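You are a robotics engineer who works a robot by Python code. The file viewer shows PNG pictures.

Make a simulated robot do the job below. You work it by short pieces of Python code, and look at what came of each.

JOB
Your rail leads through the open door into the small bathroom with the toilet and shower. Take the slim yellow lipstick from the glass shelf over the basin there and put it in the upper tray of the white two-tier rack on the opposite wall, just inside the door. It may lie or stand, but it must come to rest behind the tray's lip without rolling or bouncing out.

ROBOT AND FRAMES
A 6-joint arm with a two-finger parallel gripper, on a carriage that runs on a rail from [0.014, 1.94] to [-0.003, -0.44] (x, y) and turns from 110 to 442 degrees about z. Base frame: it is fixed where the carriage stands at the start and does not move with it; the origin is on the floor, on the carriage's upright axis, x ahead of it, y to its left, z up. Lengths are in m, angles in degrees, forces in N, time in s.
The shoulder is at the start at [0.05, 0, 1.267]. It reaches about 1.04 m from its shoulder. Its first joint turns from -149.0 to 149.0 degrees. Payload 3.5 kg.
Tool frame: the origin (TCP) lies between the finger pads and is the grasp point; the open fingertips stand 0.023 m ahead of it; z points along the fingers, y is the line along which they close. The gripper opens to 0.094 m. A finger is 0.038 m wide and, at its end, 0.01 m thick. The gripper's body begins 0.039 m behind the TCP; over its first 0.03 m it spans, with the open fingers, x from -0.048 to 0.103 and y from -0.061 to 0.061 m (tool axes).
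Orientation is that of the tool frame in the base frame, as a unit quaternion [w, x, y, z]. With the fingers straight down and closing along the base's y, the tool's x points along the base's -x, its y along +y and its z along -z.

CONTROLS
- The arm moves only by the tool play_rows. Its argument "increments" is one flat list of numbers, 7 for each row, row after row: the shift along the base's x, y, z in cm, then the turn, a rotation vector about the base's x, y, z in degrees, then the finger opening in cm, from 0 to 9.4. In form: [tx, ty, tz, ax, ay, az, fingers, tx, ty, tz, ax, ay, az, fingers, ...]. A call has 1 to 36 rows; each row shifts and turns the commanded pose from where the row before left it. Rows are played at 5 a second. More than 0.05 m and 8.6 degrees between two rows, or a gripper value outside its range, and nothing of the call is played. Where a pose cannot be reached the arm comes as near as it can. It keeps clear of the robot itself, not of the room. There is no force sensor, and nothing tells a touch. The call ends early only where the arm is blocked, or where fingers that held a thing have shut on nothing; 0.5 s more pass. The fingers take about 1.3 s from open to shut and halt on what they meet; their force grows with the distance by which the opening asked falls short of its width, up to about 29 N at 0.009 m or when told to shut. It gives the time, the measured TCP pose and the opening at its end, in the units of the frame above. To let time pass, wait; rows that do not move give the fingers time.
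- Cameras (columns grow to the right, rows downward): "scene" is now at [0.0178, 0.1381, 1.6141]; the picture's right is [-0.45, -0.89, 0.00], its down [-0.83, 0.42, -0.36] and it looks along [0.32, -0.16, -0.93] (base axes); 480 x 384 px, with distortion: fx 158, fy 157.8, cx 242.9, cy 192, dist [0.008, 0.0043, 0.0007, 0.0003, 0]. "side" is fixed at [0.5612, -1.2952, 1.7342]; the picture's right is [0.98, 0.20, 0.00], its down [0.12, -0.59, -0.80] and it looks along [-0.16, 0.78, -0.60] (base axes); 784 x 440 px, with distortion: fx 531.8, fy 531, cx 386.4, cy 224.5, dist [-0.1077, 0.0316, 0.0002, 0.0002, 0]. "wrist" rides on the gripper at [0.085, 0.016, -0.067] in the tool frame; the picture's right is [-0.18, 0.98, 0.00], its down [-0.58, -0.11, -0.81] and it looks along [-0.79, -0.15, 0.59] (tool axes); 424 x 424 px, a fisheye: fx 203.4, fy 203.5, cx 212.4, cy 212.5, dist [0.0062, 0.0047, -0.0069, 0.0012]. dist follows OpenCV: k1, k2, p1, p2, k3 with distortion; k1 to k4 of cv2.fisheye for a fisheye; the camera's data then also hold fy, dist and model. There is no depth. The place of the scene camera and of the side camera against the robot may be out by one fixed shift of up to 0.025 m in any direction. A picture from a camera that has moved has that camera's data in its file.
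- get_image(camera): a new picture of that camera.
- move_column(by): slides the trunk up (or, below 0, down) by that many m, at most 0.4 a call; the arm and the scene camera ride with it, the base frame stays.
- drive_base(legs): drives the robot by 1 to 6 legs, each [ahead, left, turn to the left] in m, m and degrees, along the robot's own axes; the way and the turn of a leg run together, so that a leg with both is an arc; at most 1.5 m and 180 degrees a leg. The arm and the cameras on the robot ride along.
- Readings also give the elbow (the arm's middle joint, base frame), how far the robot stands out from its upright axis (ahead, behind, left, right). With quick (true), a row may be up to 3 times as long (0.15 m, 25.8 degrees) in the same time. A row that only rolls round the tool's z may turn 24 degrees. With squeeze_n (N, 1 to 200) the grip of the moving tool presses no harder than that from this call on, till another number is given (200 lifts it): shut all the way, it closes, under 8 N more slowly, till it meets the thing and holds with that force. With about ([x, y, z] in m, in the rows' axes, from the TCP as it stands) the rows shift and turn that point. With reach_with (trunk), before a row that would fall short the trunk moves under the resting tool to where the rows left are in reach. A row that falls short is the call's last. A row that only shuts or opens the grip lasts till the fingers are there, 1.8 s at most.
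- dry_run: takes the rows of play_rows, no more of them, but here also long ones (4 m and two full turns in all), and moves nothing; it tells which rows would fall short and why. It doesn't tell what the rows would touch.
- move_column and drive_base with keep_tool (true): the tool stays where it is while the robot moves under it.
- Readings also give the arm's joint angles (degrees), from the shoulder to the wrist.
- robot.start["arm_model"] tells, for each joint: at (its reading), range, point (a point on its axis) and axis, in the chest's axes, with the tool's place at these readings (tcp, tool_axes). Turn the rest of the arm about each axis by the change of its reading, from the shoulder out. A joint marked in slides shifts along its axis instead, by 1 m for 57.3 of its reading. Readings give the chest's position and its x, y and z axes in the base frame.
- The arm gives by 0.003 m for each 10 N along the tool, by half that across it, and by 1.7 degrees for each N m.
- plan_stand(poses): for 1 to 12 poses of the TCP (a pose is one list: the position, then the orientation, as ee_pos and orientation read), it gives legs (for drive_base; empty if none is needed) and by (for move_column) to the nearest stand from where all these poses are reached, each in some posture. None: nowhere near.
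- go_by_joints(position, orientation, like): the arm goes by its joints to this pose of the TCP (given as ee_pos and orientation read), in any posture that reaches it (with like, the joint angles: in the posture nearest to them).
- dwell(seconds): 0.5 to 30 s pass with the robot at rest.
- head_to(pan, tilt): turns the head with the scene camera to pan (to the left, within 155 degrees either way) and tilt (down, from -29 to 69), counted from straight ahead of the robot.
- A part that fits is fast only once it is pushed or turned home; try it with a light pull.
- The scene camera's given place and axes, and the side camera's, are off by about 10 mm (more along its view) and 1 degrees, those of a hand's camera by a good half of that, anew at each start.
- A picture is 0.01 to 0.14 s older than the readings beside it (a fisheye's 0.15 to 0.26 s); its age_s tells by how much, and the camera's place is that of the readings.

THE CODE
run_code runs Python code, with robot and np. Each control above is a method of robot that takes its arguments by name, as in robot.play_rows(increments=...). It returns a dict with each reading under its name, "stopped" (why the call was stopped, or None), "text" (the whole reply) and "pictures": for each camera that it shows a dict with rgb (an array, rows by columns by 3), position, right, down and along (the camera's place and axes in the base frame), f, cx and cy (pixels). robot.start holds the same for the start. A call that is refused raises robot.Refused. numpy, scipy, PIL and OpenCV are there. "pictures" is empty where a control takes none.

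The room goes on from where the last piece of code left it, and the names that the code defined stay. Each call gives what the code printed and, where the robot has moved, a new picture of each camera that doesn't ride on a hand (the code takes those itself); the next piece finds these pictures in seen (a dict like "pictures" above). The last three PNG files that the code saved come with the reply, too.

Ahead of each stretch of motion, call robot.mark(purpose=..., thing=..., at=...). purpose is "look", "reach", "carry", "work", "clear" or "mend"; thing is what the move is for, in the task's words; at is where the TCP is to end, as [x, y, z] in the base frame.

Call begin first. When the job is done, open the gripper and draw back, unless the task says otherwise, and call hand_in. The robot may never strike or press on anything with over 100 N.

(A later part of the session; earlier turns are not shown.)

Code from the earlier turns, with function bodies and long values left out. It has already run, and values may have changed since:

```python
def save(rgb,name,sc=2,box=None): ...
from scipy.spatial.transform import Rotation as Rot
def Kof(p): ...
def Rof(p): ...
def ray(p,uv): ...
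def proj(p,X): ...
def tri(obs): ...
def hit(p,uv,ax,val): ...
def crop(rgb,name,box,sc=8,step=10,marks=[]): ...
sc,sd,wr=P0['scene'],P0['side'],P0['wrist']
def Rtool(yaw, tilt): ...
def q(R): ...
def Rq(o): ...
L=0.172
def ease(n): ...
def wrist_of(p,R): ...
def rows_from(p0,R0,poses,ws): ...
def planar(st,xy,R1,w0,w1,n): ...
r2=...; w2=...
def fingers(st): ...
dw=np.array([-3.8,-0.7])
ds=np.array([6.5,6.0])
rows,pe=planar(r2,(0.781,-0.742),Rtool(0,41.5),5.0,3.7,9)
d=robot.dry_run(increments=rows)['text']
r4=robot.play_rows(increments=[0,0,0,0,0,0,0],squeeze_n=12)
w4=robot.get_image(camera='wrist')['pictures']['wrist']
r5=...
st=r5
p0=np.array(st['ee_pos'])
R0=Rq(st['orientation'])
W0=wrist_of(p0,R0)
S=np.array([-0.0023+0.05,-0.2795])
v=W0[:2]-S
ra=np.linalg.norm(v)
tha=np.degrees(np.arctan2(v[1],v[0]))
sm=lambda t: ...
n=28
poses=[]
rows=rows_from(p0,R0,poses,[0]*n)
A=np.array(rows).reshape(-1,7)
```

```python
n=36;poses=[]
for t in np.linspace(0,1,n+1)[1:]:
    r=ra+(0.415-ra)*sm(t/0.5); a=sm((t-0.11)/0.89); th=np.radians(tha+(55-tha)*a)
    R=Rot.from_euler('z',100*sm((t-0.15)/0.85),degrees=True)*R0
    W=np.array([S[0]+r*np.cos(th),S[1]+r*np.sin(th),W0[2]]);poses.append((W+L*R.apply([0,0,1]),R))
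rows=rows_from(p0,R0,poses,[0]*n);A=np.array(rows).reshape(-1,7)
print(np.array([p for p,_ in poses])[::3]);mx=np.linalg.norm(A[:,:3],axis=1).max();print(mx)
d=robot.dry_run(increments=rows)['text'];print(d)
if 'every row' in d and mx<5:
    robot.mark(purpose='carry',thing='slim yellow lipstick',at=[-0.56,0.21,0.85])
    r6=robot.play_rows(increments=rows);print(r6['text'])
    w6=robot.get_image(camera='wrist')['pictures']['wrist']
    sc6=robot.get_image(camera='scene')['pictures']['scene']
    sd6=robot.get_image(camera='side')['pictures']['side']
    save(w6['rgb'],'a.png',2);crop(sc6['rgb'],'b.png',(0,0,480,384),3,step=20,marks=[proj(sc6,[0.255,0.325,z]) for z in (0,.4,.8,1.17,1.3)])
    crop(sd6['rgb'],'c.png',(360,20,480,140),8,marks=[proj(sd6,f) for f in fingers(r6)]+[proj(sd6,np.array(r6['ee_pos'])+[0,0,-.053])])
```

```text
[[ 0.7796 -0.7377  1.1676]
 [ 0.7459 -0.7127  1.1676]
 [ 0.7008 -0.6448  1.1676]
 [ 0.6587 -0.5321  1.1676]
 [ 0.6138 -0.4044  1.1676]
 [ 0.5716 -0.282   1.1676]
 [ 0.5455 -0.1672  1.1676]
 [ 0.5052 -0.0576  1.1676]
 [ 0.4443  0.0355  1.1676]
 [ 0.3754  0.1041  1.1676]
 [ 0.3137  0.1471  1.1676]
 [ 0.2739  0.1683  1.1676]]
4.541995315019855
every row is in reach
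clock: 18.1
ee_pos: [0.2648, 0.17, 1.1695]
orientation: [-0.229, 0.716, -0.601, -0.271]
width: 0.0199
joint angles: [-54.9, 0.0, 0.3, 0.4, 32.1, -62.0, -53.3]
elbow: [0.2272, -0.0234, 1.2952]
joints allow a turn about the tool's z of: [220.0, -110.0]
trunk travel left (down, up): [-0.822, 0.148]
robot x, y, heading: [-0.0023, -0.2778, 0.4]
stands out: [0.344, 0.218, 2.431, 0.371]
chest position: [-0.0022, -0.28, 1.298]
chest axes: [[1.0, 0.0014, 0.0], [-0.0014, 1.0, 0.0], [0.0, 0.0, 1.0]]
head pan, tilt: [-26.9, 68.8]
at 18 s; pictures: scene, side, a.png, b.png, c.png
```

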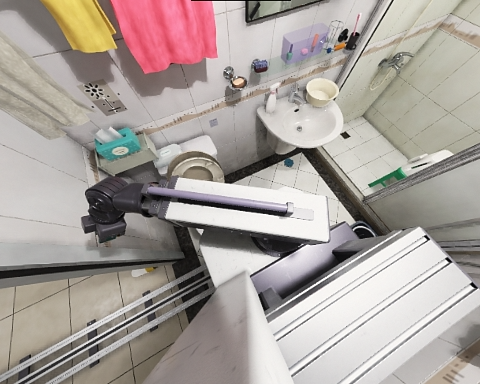

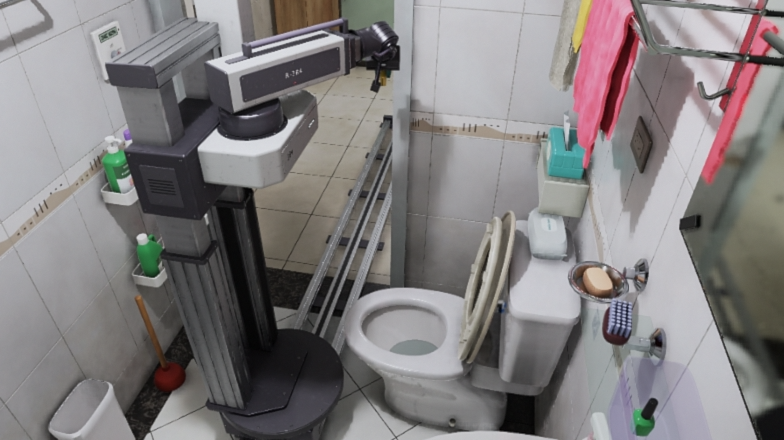

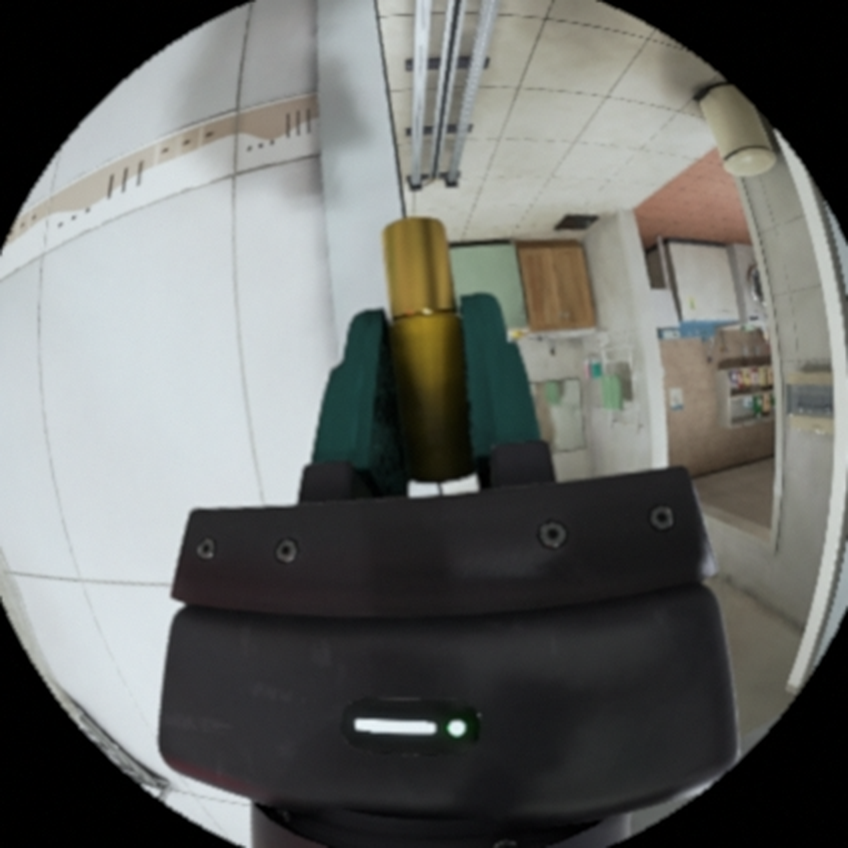

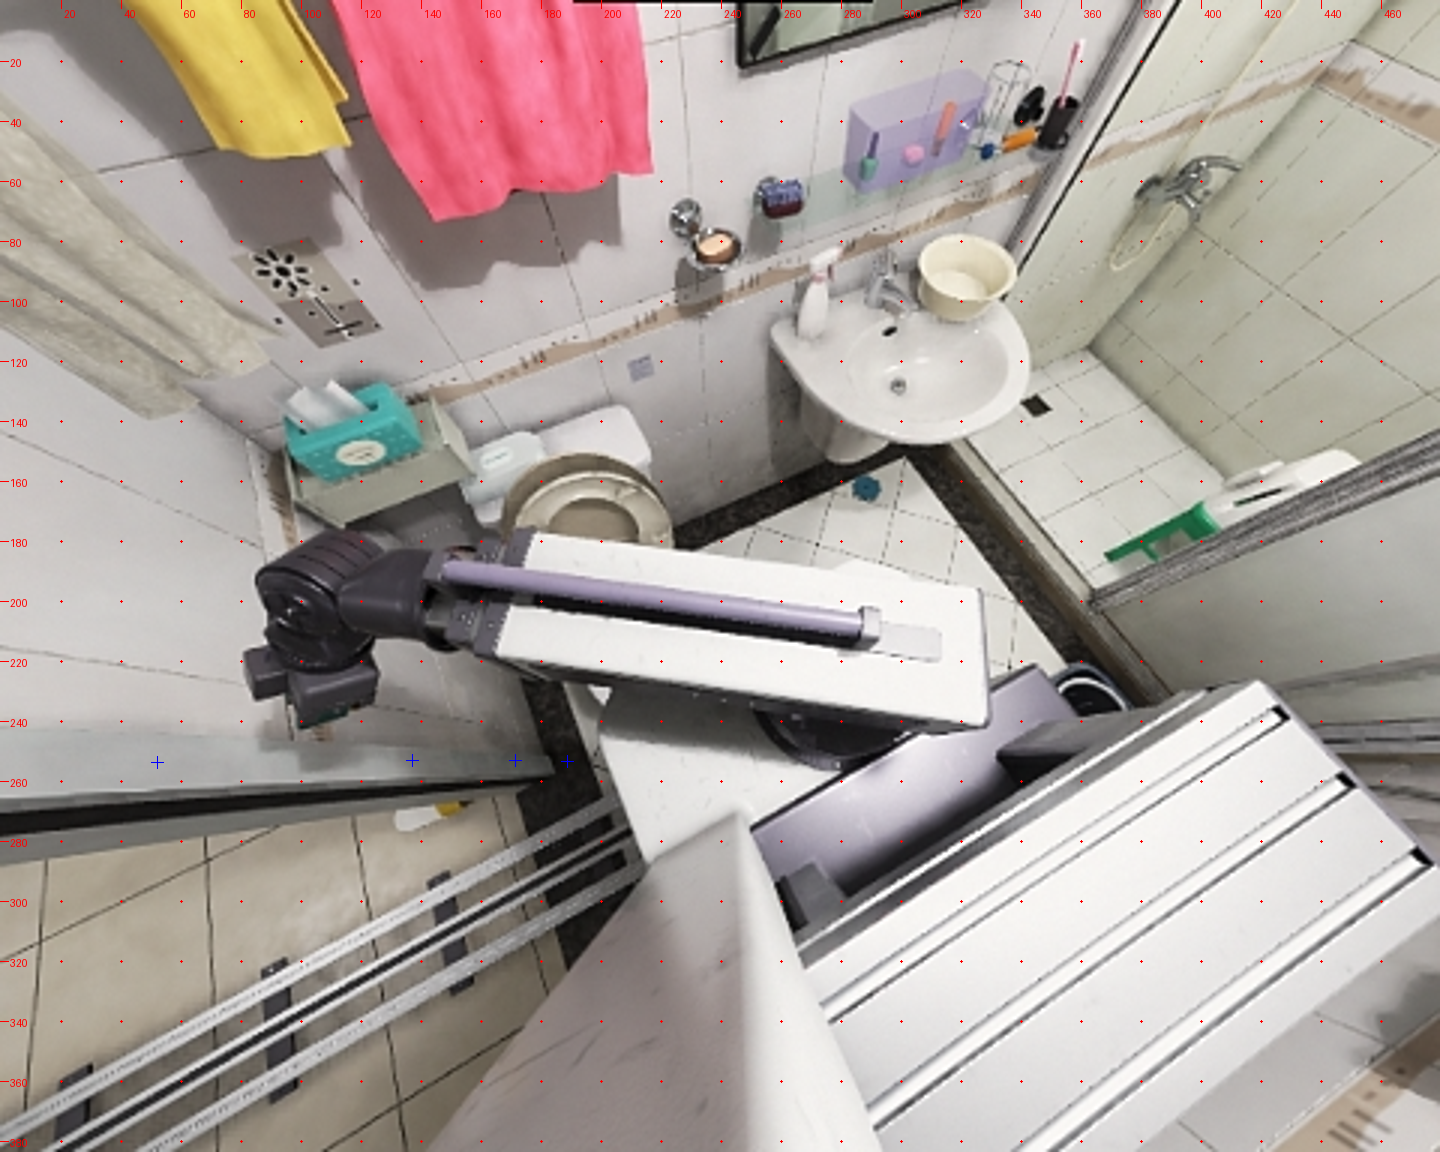

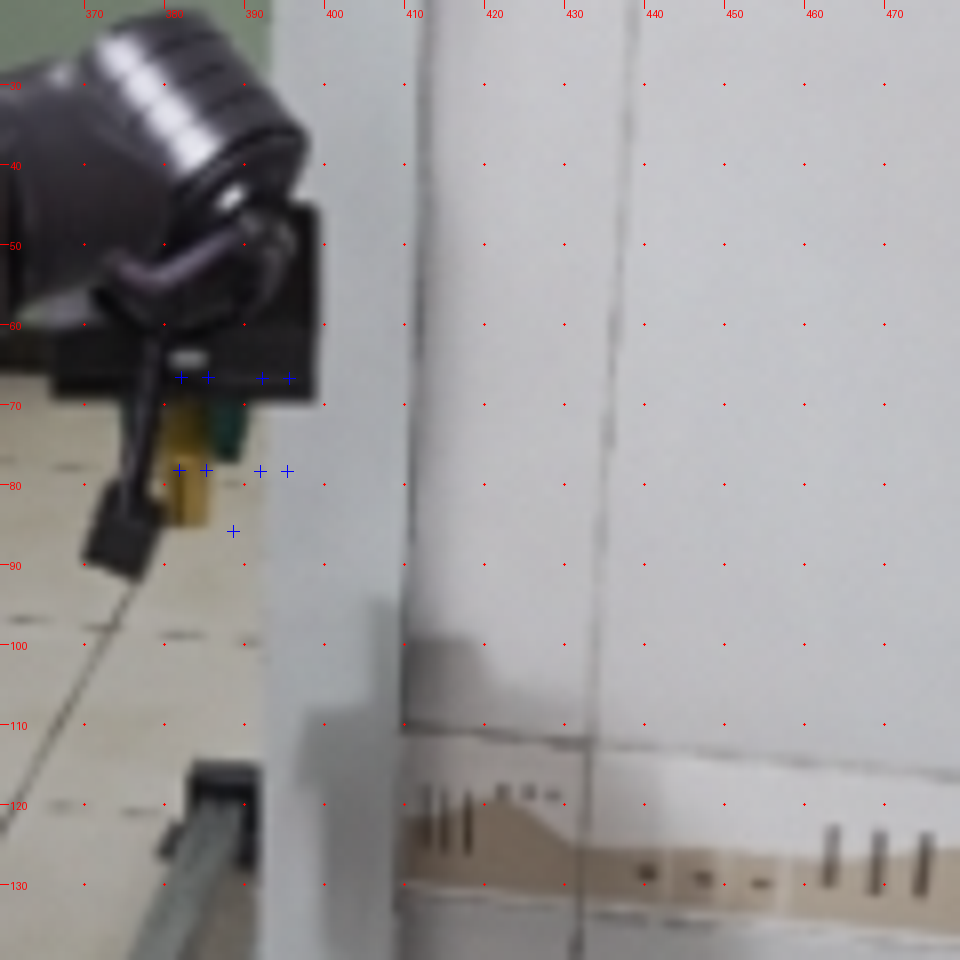

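```python
robot.mark(purpose='carry',thing='slim yellow lipstick',at=[-0.56,0.21,0.85])
r7=robot.drive_base(legs=[[0,0,79]]);print(r7['text'])
w7=robot.get_image(camera='wrist')['pictures']['wrist']
sc7=robot.get_image(camera='scene')['pictures']['scene']
sd7=robot.get_image(camera='side')['pictures']['side']
crop(w7['rgb'],'a.png',(0,0,424,424),3,step=20);crop(sc7['rgb'],'b.png',(0,0,480,384),3,step=20)
crop(sd7['rgb'],'c.png',(80,20,260,220),6,marks=[proj(sd7,f) for f in fingers(r7)]+[proj(sd7,np.array(r7['ee_pos'])+[0,0,-.053])])
```

```text
clock: 21.8
ee_pos: [-0.3988, 0.0648, 1.169]
orientation: [-0.002, 0.935, -0.003, -0.355]
width: 0.0199
joint angles: [-54.9, 0.0, 0.3, 0.4, 32.1, -62.0, -53.3]
elbow: [-0.2123, -0.0092, 1.3003]
trunk travel left (down, up): [-0.822, 0.148]
robot x, y, heading: [-0.0019, -0.2782, 79.6]
stands out: [2.415, 0.385, 0.538, 0.218]
chest position: [-0.0023, -0.2801, 1.2979]
chest axes: [[0.1795, 0.9838, 0.0001], [-0.9838, 0.1795, 0.0], [0.0, -0.0001, 1.0]]
head pan, tilt: [-26.9, 68.8]
at 22 s; pictures: scene, side, a.png, b.png, c.png
```

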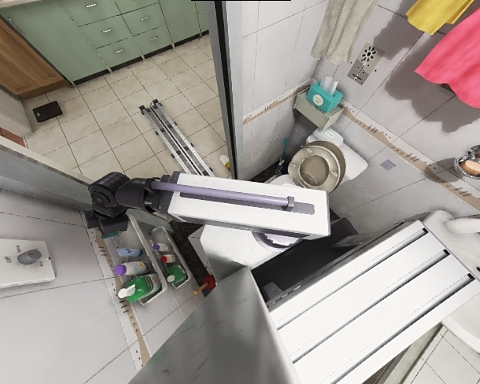

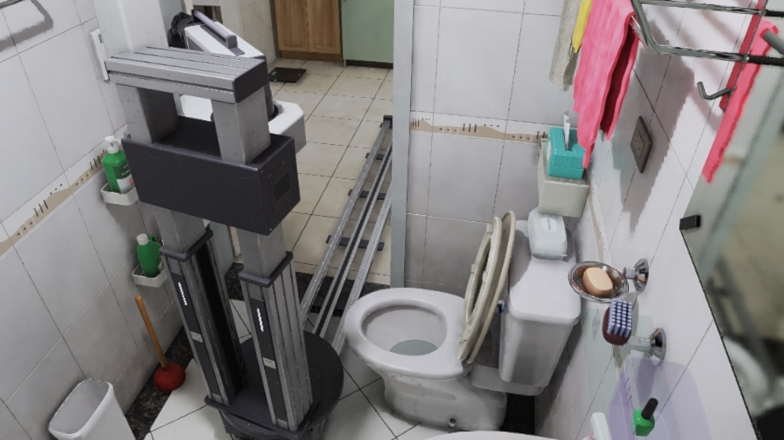

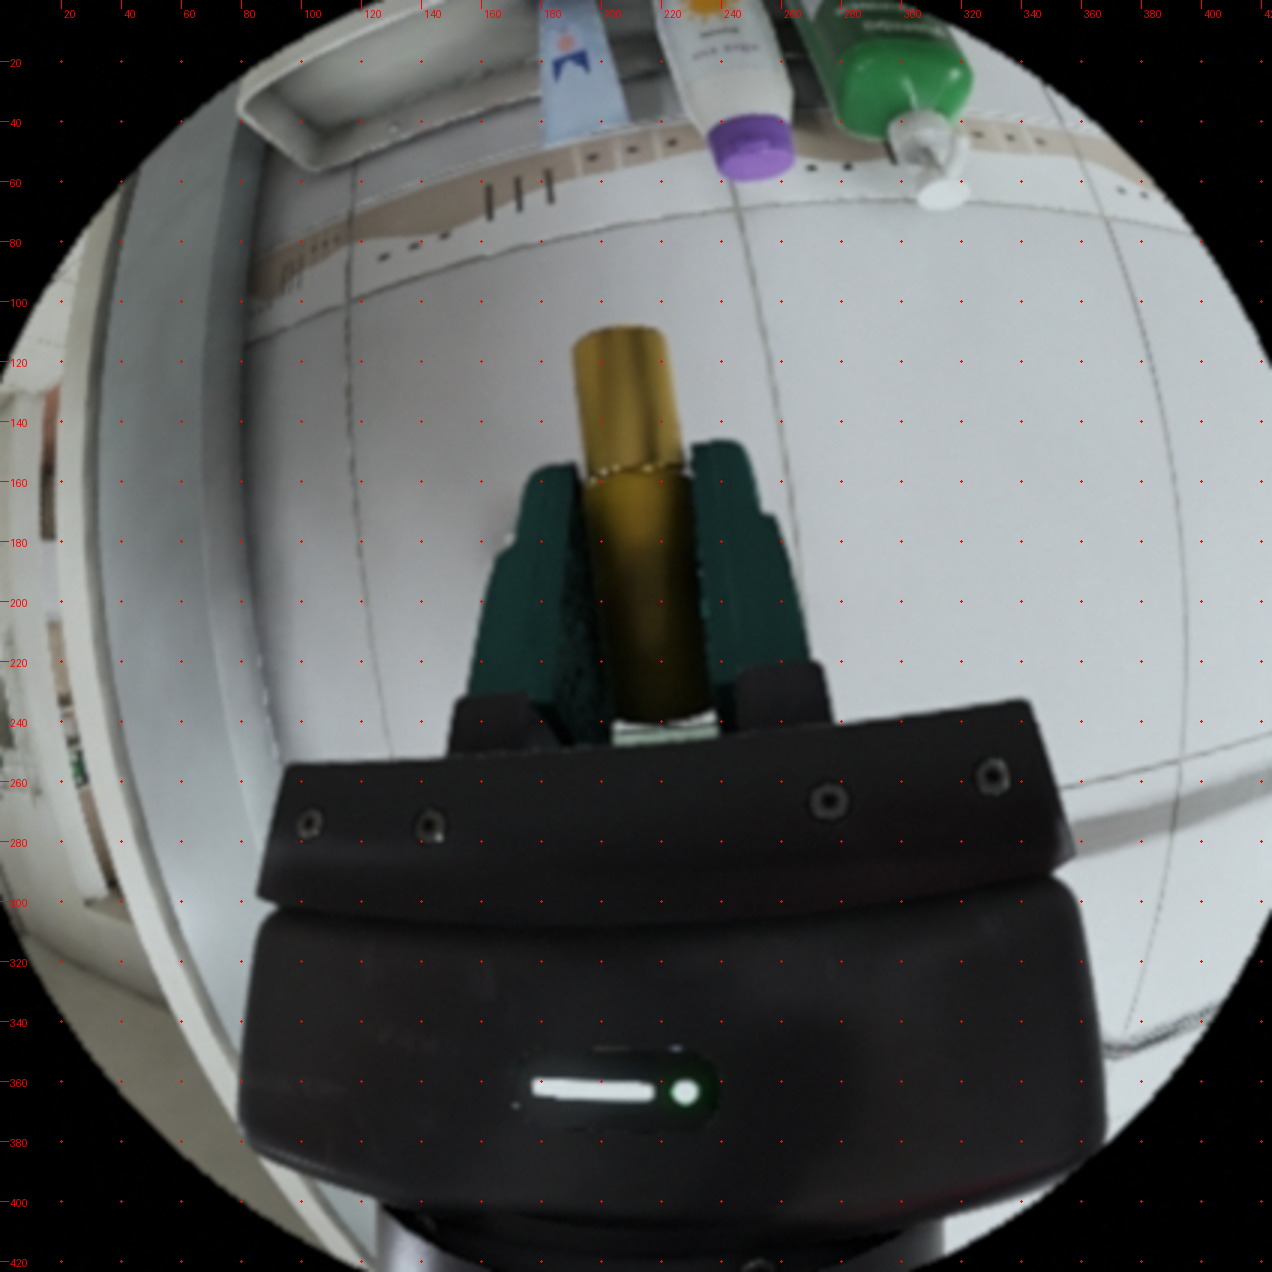

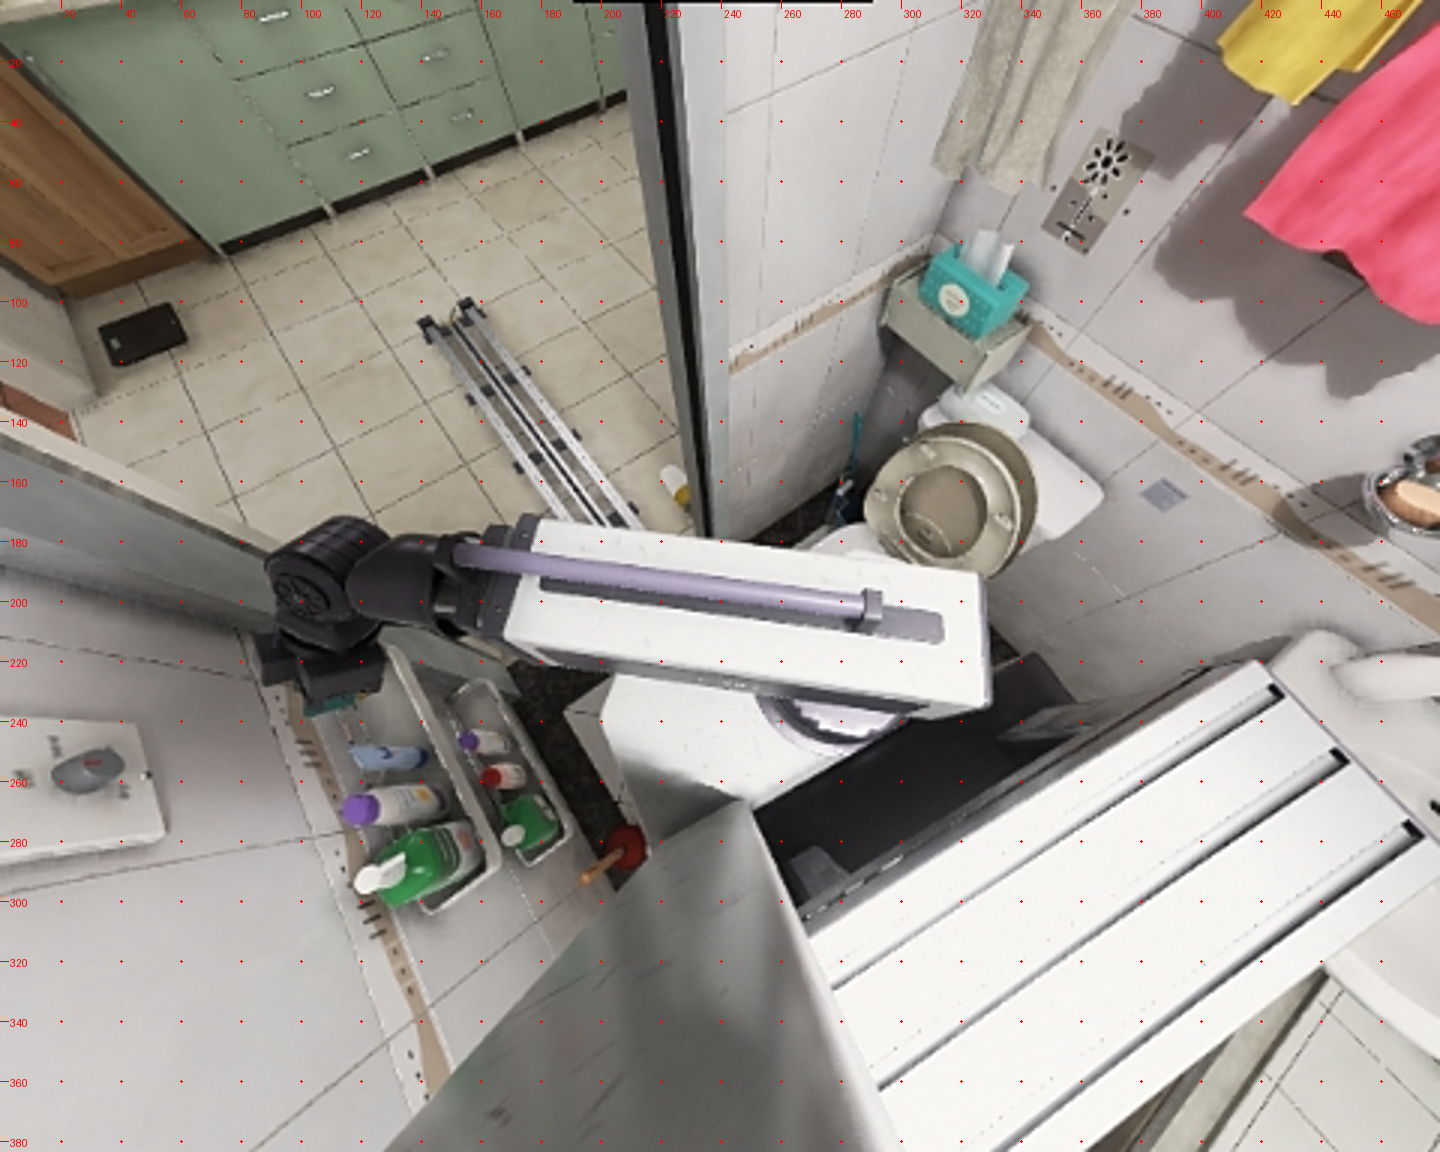

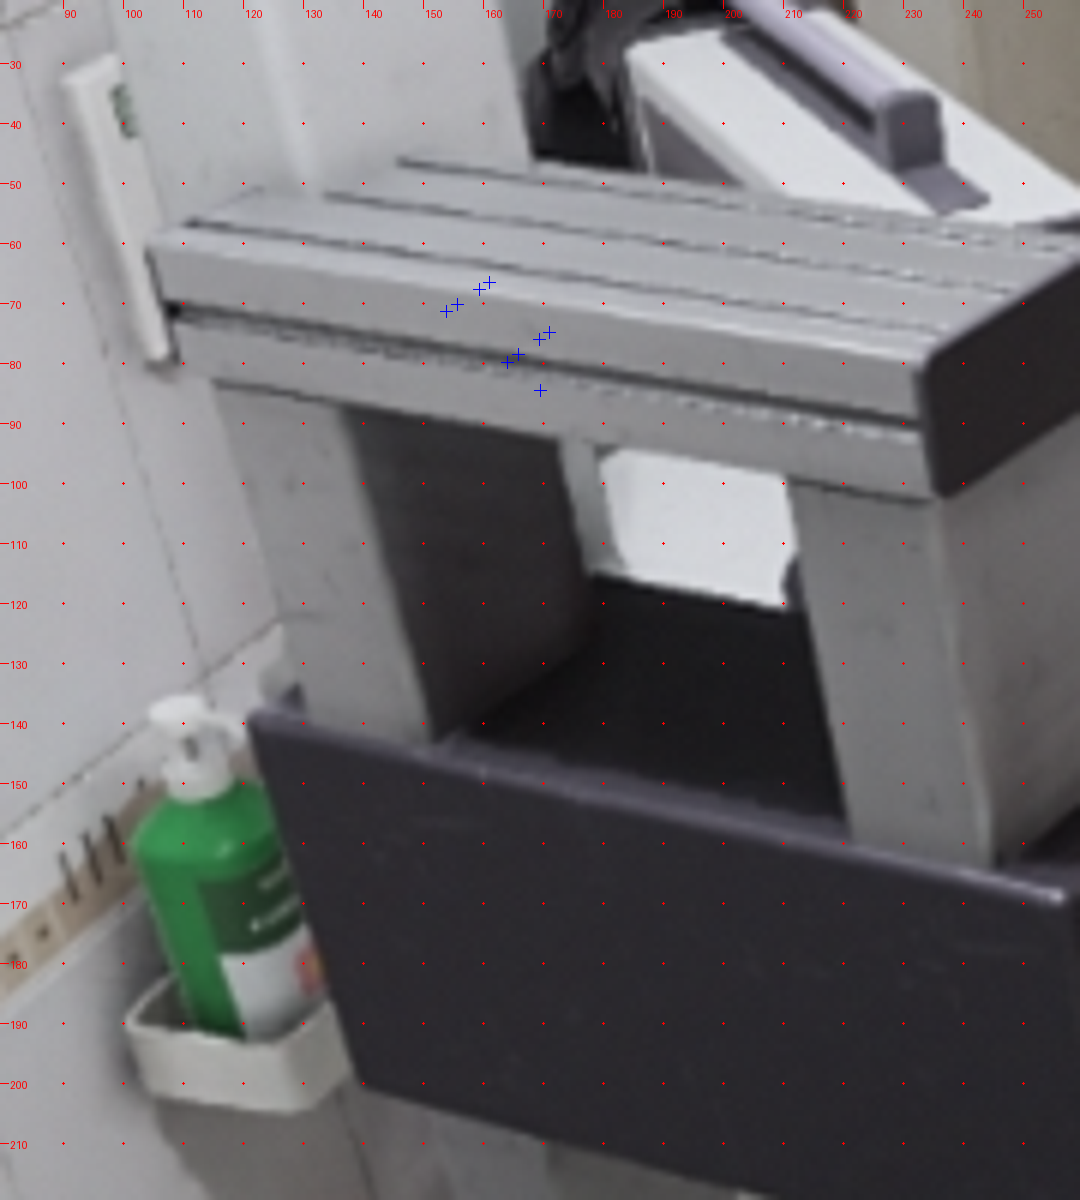

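```python
ds2=np.array([5.5,1.0]);a=np.array
crop(w7['rgb'],'a.png',(70,0,270,110),6)
crop(sc7['rgb'],'b.png',(90,200,200,310),9)
print('far back rim',tri([(w7,a((104,56.5))+dw),(sd,a((167.5,128.8))+ds2)]))
print('far front rim',tri([(w7,a((79.5,35))+dw),(sd,a((191.5,131.5))+ds2)]))
print('far back floor',tri([(w7,a((106,42))+dw),(sd,a((169,138.5))+ds2)]))
print('tube top +y',tri([(w7,a((181,48))+dw),(sd,a((147,128))+ds2)]))
print('tube top -y',tri([(w7,a((210,42))+dw),(sd,a((141.5,134))+ds2)]))
print('purple top',tri([(w7,a((251,52.5))+dw),(sd,a((128.3,131.3))+ds2),(sc7,(118.5,269.5))]))
print('pump top',tri([(w7,a((314,63.5))+dw),(sd,a((109,138))+ds2),(sc7,(122,293))]))
print('near front rim',tri([(sc7,(166,288)),(sd,a((128,192))+ds2)]))
```

```text
far back rim (array([-0.5911,  0.2965,  0.825 ]), [0.0042, 0.0042])
far front rim (array([-0.4931,  0.2932,  0.8258]), [0.0011, 0.0011])
far back floor (array([-0.5858,  0.2889,  0.7874]), [0.0076, 0.0076])
tube top +y (array([-0.5401,  0.1103,  0.9284]), [0.0002, 0.0002])
tube top -y (array([-0.5348,  0.0654,  0.931 ]), [0.0022, 0.0022])
purple top (array([-0.5421,  0.0099,  0.9657]), [0.0032, 0.0048, 0.0069])
pump top (array([-0.5451, -0.0791,  0.9887]), [0.0037, 0.0045, 0.0069])
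near front rim (array([-0.484 , -0.1422,  0.8405]), [0.0052, 0.0052])
at 22 s; pictures: a.png, b.png
```

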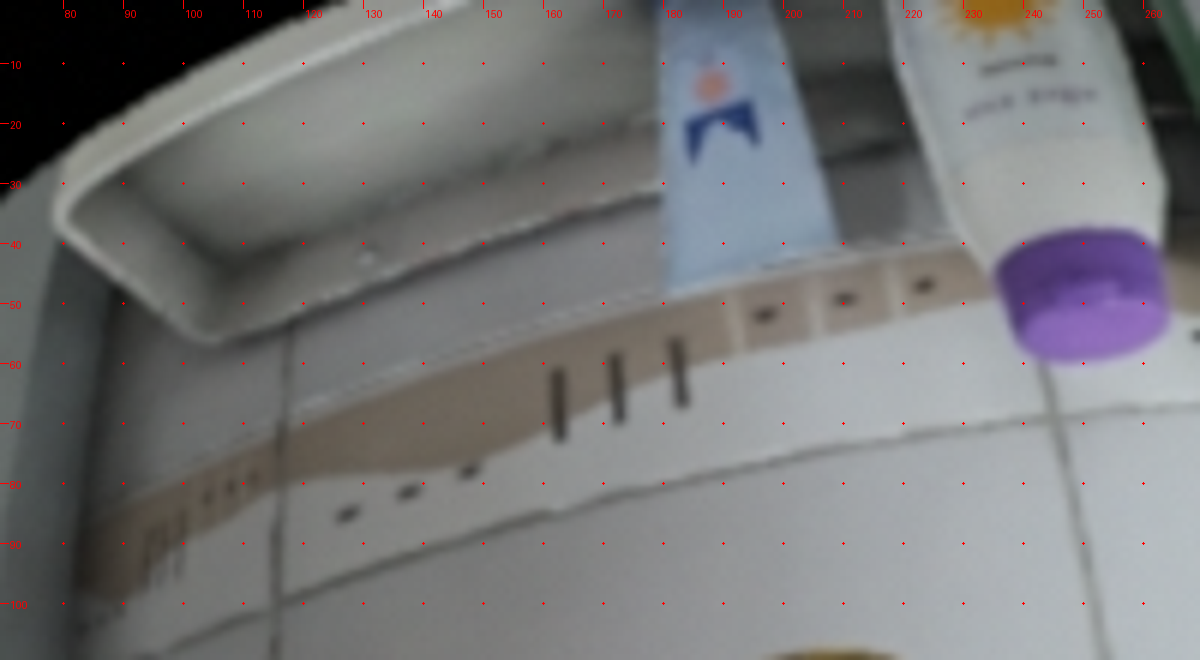

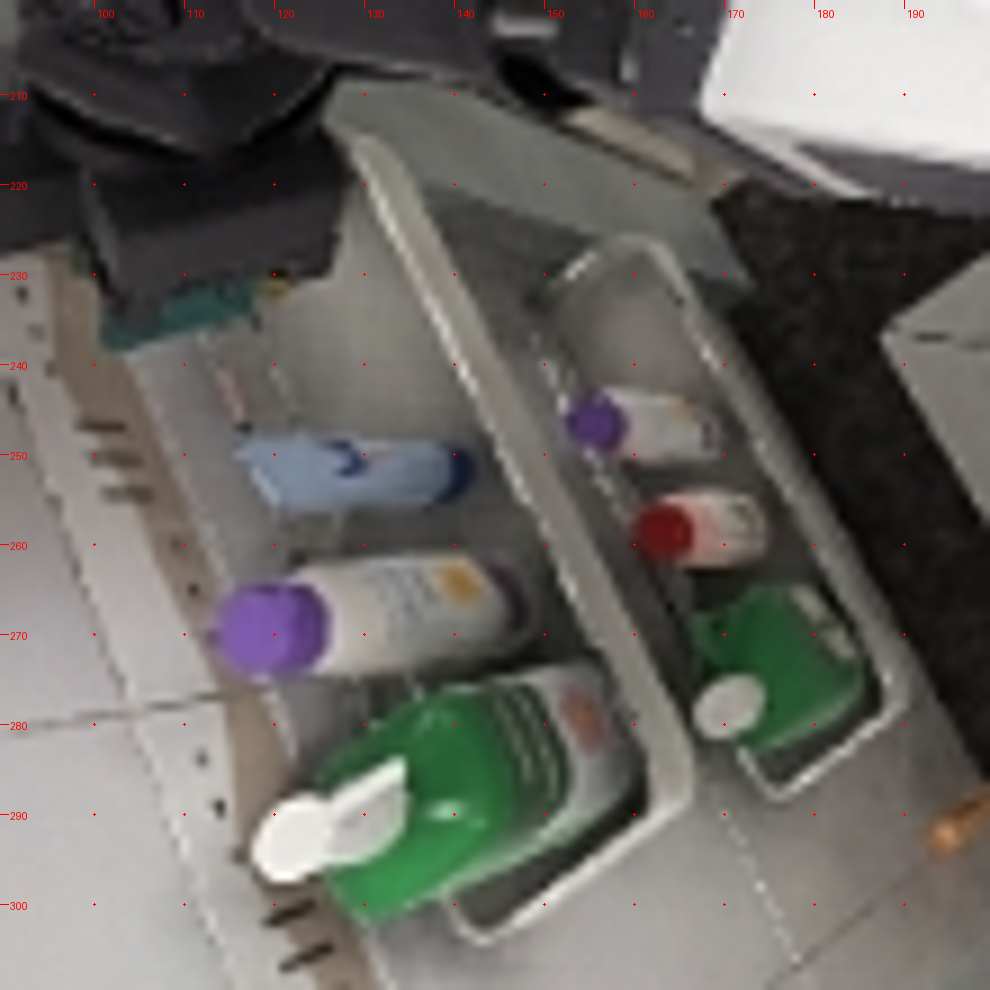

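```python
robot.mark(purpose='carry',thing='slim yellow lipstick',at=[-0.54,0.205,0.84])
r8=robot.move_column(by=-0.255);print(r8['text'])
w8=robot.get_image(camera='wrist')['pictures']['wrist']
sc8=robot.get_image(camera='scene')['pictures']['scene']
crop(w8['rgb'],'a.png',(0,0,424,424),3,step=20)
crop(w8['rgb'],'b.png',(50,120,250,260),7)
crop(w7['rgb'],'c.png',(70,0,220,110),9)
```

```text
clock: 25.2
ee_pos: [-0.3964, 0.065, 0.9132]
orientation: [-0.001, 0.934, -0.003, -0.356]
width: 0.0199
joint angles: [-54.9, 0.0, 0.3, 0.4, 32.2, -62.0, -53.3]
elbow: [-0.2136, -0.0101, 1.0391]
trunk travel left (down, up): [-0.567, 0.403]
robot x, y, heading: [-0.0019, -0.2782, 79.5]
stands out: [2.415, 0.385, 0.54, 0.219]
chest position: [-0.0032, -0.2804, 1.0418]
chest axes: [[0.1804, 0.9836, 0.0], [-0.9836, 0.1804, 0.0], [0.0, 0.0, 1.0]]
head pan, tilt: [-26.9, 68.8]
at 25 s; pictures: scene, side, a.png, b.png, c.png
```

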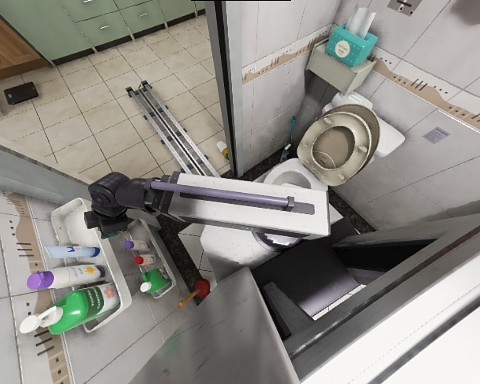

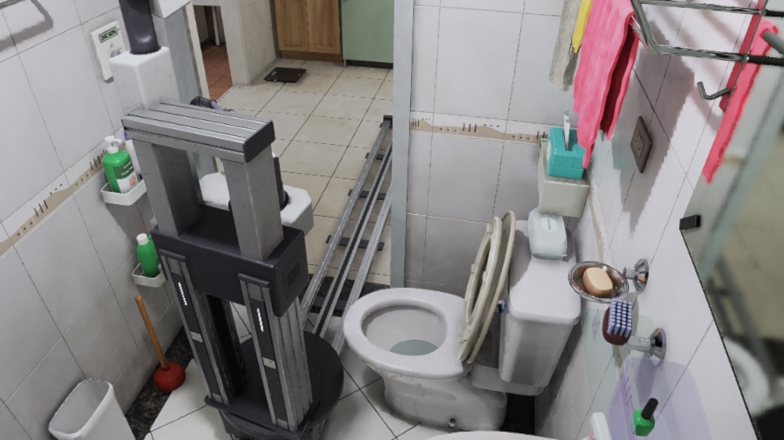

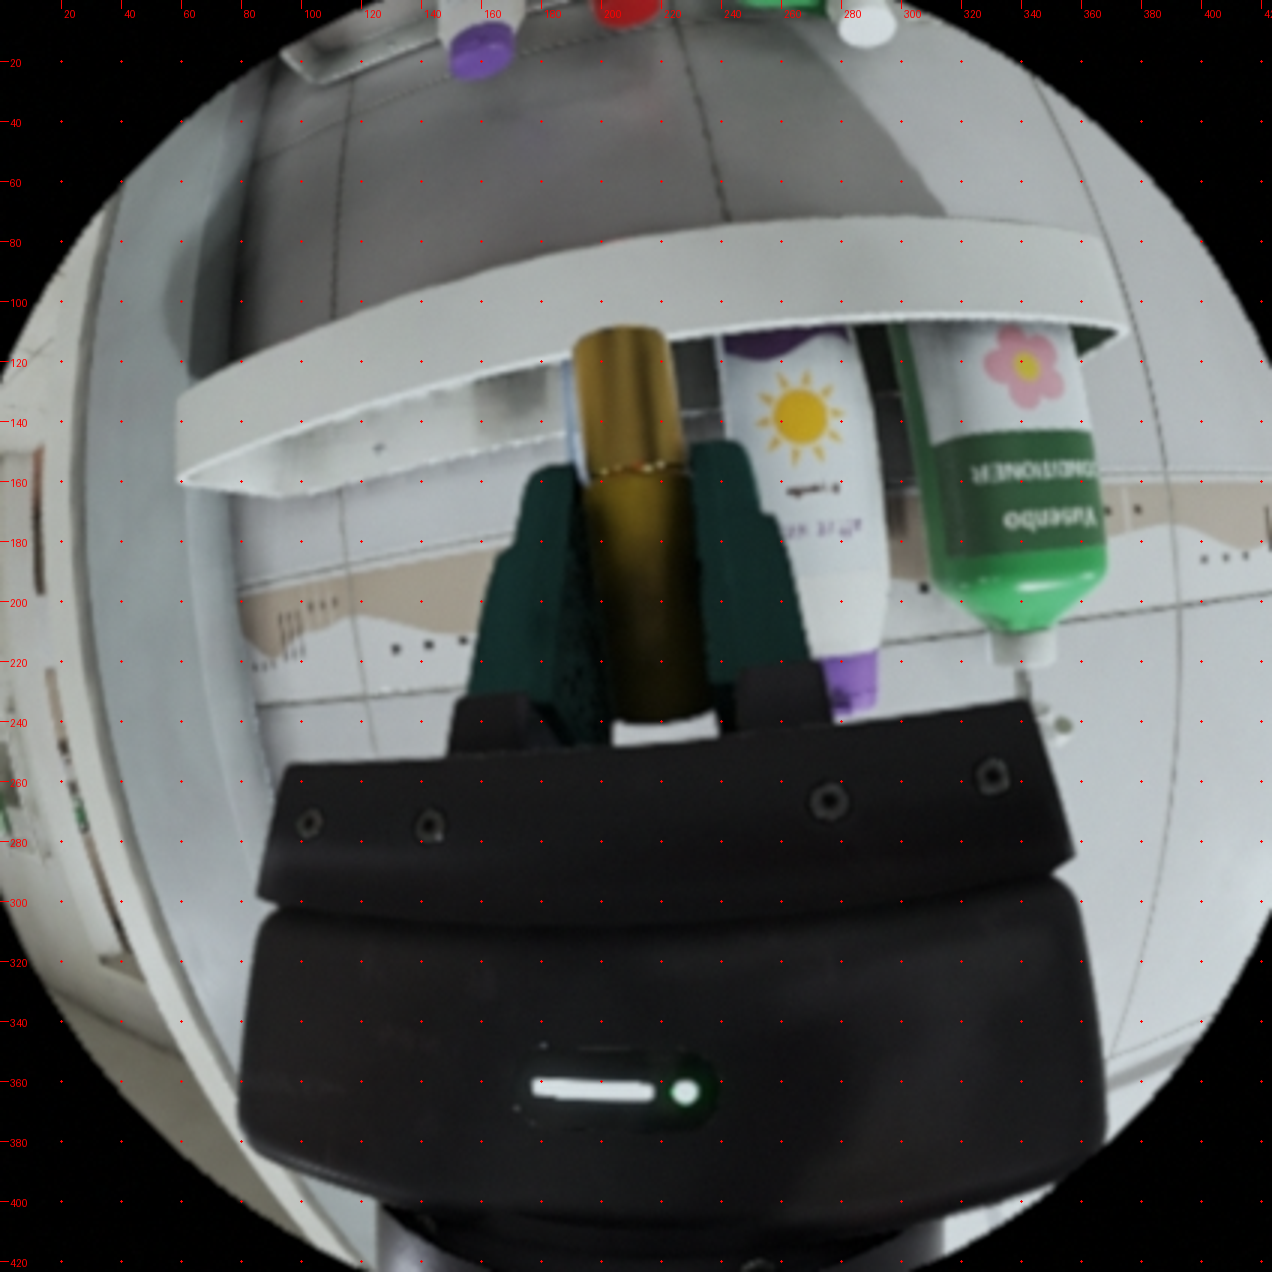

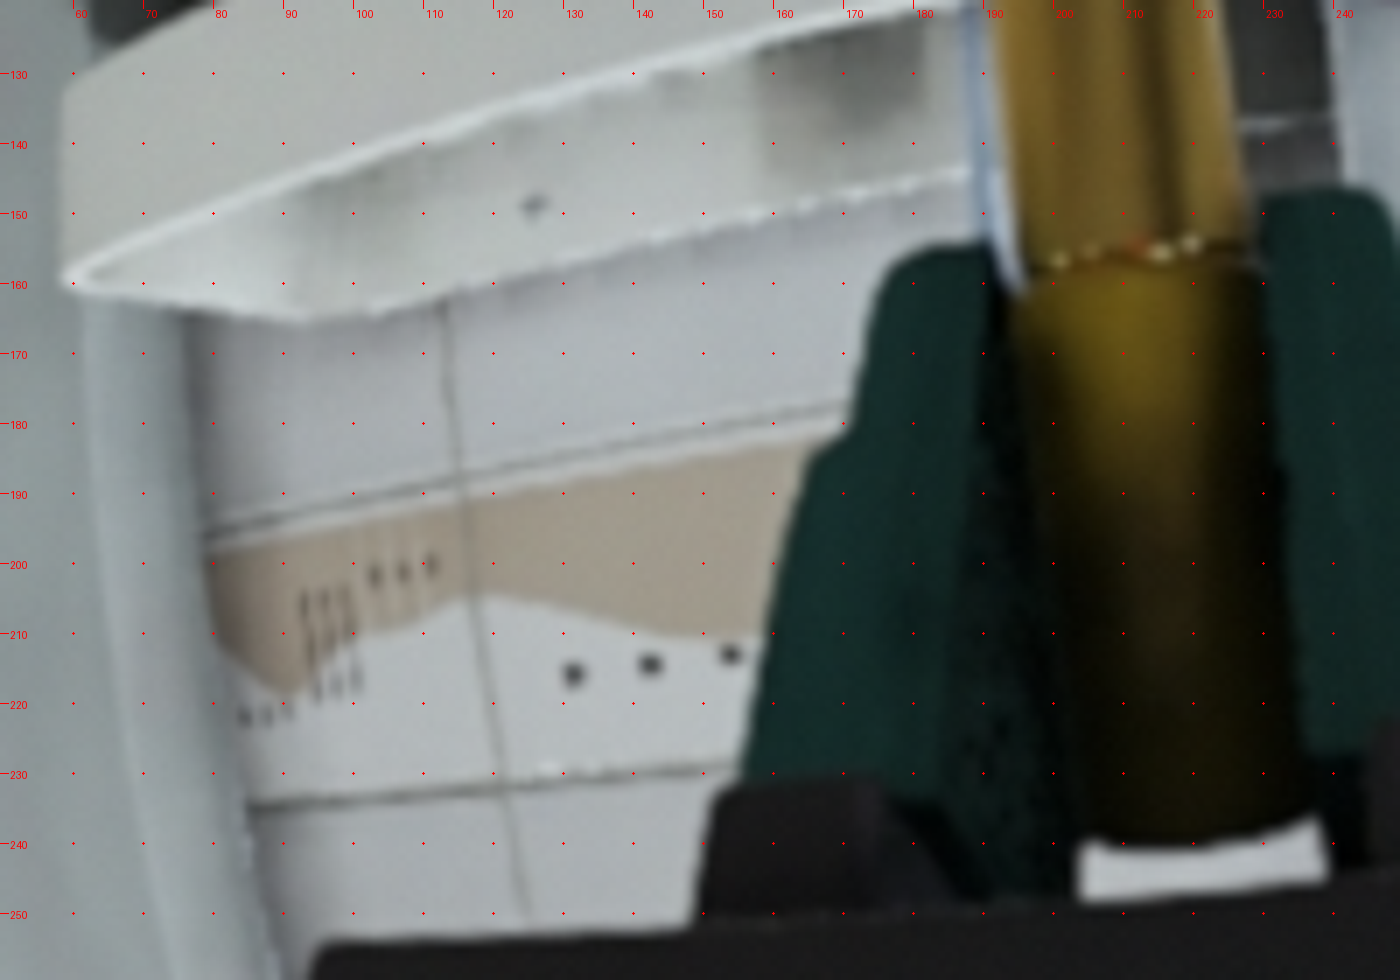

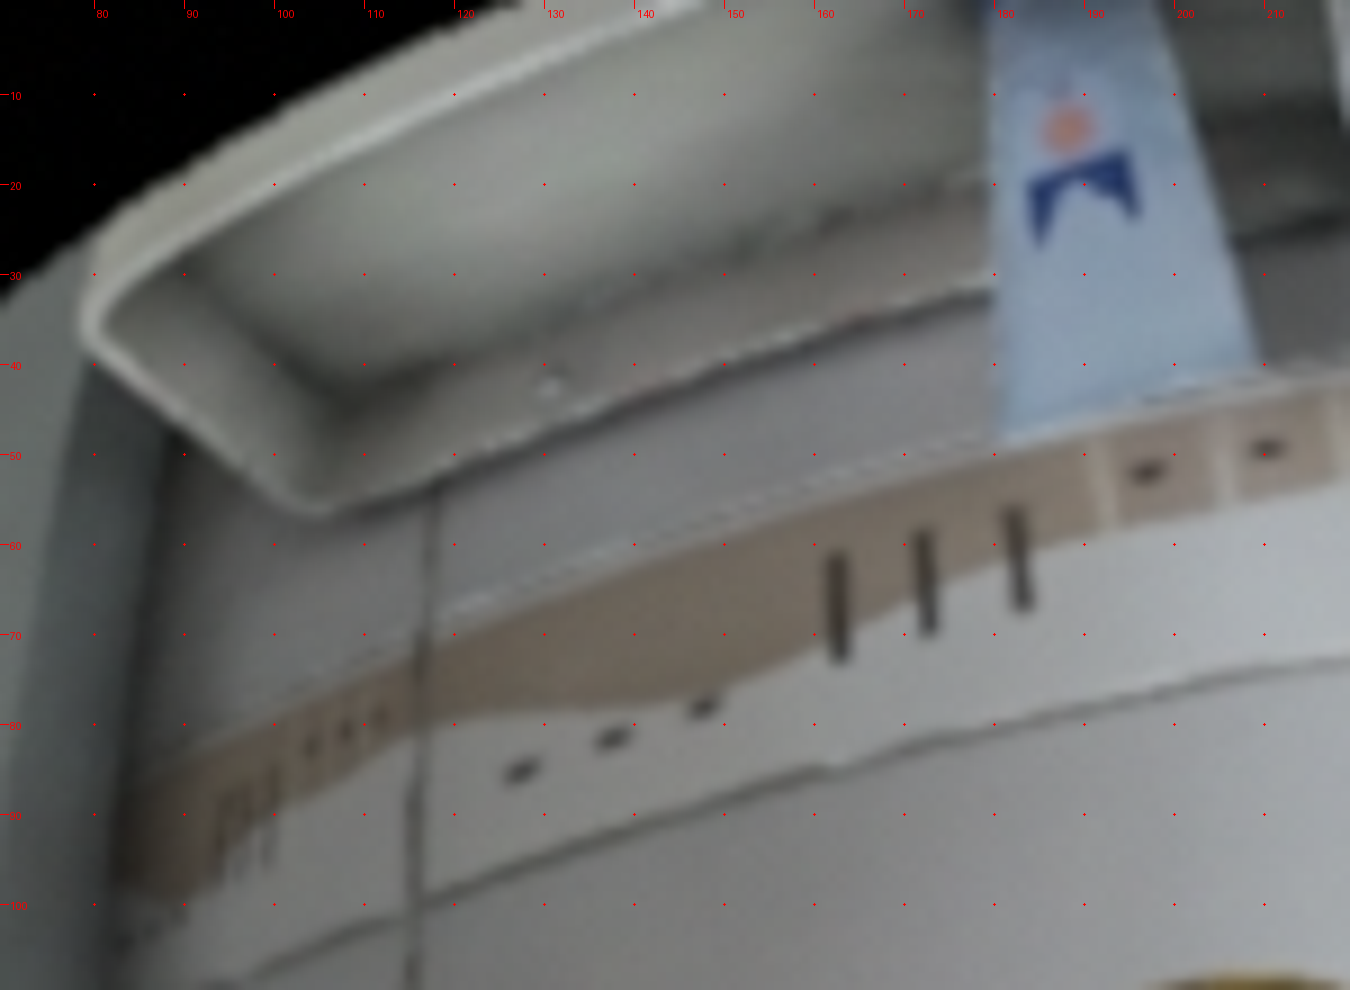

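```python
def T(*o): return tri([(p,a(uv)+dw) for p,uv in o])
print('screw',T((w7,(130.8,42)),(w8,(125.8,148.8))))
print('dot1',T((w7,(127.3,85.1)),(w8,(131.5,215.8))))
print('dot3',T((w7,(147.6,78)),(w8,(153.9,213))))
print('front corner',T((w7,(79.5,35.5)),(w8,(60,159))))
print('back corner',T((w7,(104,56.5)),(w8,(94,165))))
def line_y(*o):
    # a line along y from its rays: x,z
    A=[];b=[]
    for p,uv in o:
        c,d=ray(p,a(uv)+dw);n=a([d[2],-d[0]]);n/=np.linalg.norm(n);A.append(n);b.append(n@c[[0,2]])
    return np.linalg.lstsq(a(A),a(b),rcond=None)[0]
fr=line_y((w7,(120,10.8)),(w7,(100,21)),(w8,(100,142)),(w8,(130,132.5)));print('front rim',fr)
br=line_y((w7,(140,44)),(w7,(170,33.5)),(w8,(140,154)),(w8,(175,146.5)));print('back rim',br)
print('front bottom',hit(w8,a((120,103))+dw,0,fr[0]+.002),hit(w8,a((160,89.5))+dw,0,fr[0]+.002))
print('back floor',hit(w7,a((140,31))+dw,0,br[0]+.002),hit(w7,a((160,24))+dw,0,br[0]+.002))
print('tube edge',hit(w7,a((180,48))+dw,0,-.54),hit(w8,a((187,125))+dw,0,-.54))
print('frame',hit(w8,a((64,200))+dw,1,.335),hit(w8,a((79,200))+dw,0,br[0]))
```

```text
screw (array([-0.5945,  0.2368,  0.8054]), [0.0029, 0.0029])
dot1 (array([-0.5986,  0.2419,  0.9235]), [0.0029, 0.0029])
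dot3 (array([-0.5995,  0.1974,  0.9235]), [0.0027, 0.0027])
front corner (array([-0.4958,  0.2989,  0.8211]), [0.003, 0.003])
back corner (array([-0.5852,  0.3028,  0.8215]), [0.0054, 0.0054])
front rim [-0.4931  0.8202]
back rim [-0.5999  0.8196]
front bottom [-0.4911  0.1814  0.7766] [-0.4911  0.126   0.7765]
back floor [-0.5979  0.2144  0.7765] [-0.5979  0.167   0.7769]
tube edge [-0.54    0.1119  0.9276] [-0.54    0.1104  0.8106]
frame [-0.5242  0.335   0.8793] [-0.5999  0.3761  0.8773]
at 25 s; pictures: none, as the robot has not moved
```

```python
st=r8;p0=a(st['ee_pos']);R0=Rq(st['orientation']);W0=wrist_of(p0,R0)
R1=Rot.from_euler('z',180,degrees=True)*Rq(r4['orientation']);rv=(R1*R0.inv()).as_rotvec();print(np.degrees(rv))
C=a([-0.425,0.205]);E=a([-0.545,0.207]);poses=[];n=11
for t in ease(n):
    xy=(1-t)**2*p0[:2]+2*t*(1-t)*C+t*t*E;R=Rot.from_rotvec(rv*t)*R0
    poses.append((a([xy[0],xy[1],W0[2]+L*R.apply([0,0,1])[2]]),R))
rows=rows_from(p0,R0,poses,[0]*n);print(np.linalg.norm(a(rows).reshape(-1,7)[:,:3],axis=1).max())
d=robot.dry_run(increments=rows)['text'];print(d)
if 'every row' in d:
    robot.mark(purpose='carry',thing='slim yellow lipstick',at=[-0.545,0.207,0.833])
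    r9=robot.play_rows(increments=rows);print(r9['text'])
    w9=robot.get_image(camera='wrist')['pictures']['wrist']
    sc9=robot.get_image(camera='scene')['pictures']['scene']
    crop(w9['rgb'],'a.png',(0,0,424,424),3,step=20)
    crop(w9['rgb'],'b.png',(60,0,340,220),5)
    crop(sc9['rgb'],'c.png',(10,150,190,340),6)
```

```text
[-0.0113 -0.4026  0.6171]
2.8632401840730677
every row is in reach
clock: 28.0
ee_pos: [-0.5446, 0.2058, 0.9125]
orientation: [0.001, 0.936, 0.001, -0.352]
width: 0.0199
joint angles: [-55.4, 0.0, 6.3, 6.3, 31.9, -62.3, -53.2]
elbow: [-0.3621, 0.1356, 1.0399]
joints allow a turn about the tool's z of: [220.0, -120.0]
trunk travel left (down, up): [-0.567, 0.403]
robot x, y, heading: [-0.0019, -0.2782, 79.5]
stands out: [2.415, 0.385, 0.653, 0.218]
chest position: [-0.0033, -0.2804, 1.0417]
chest axes: [[0.1804, 0.9836, 0.0], [-0.9836, 0.1804, 0.0], [0.0, 0.0, 1.0]]
head pan, tilt: [-26.9, 68.8]
at 28 s; pictures: scene, side, a.png, b.png, c.png
```

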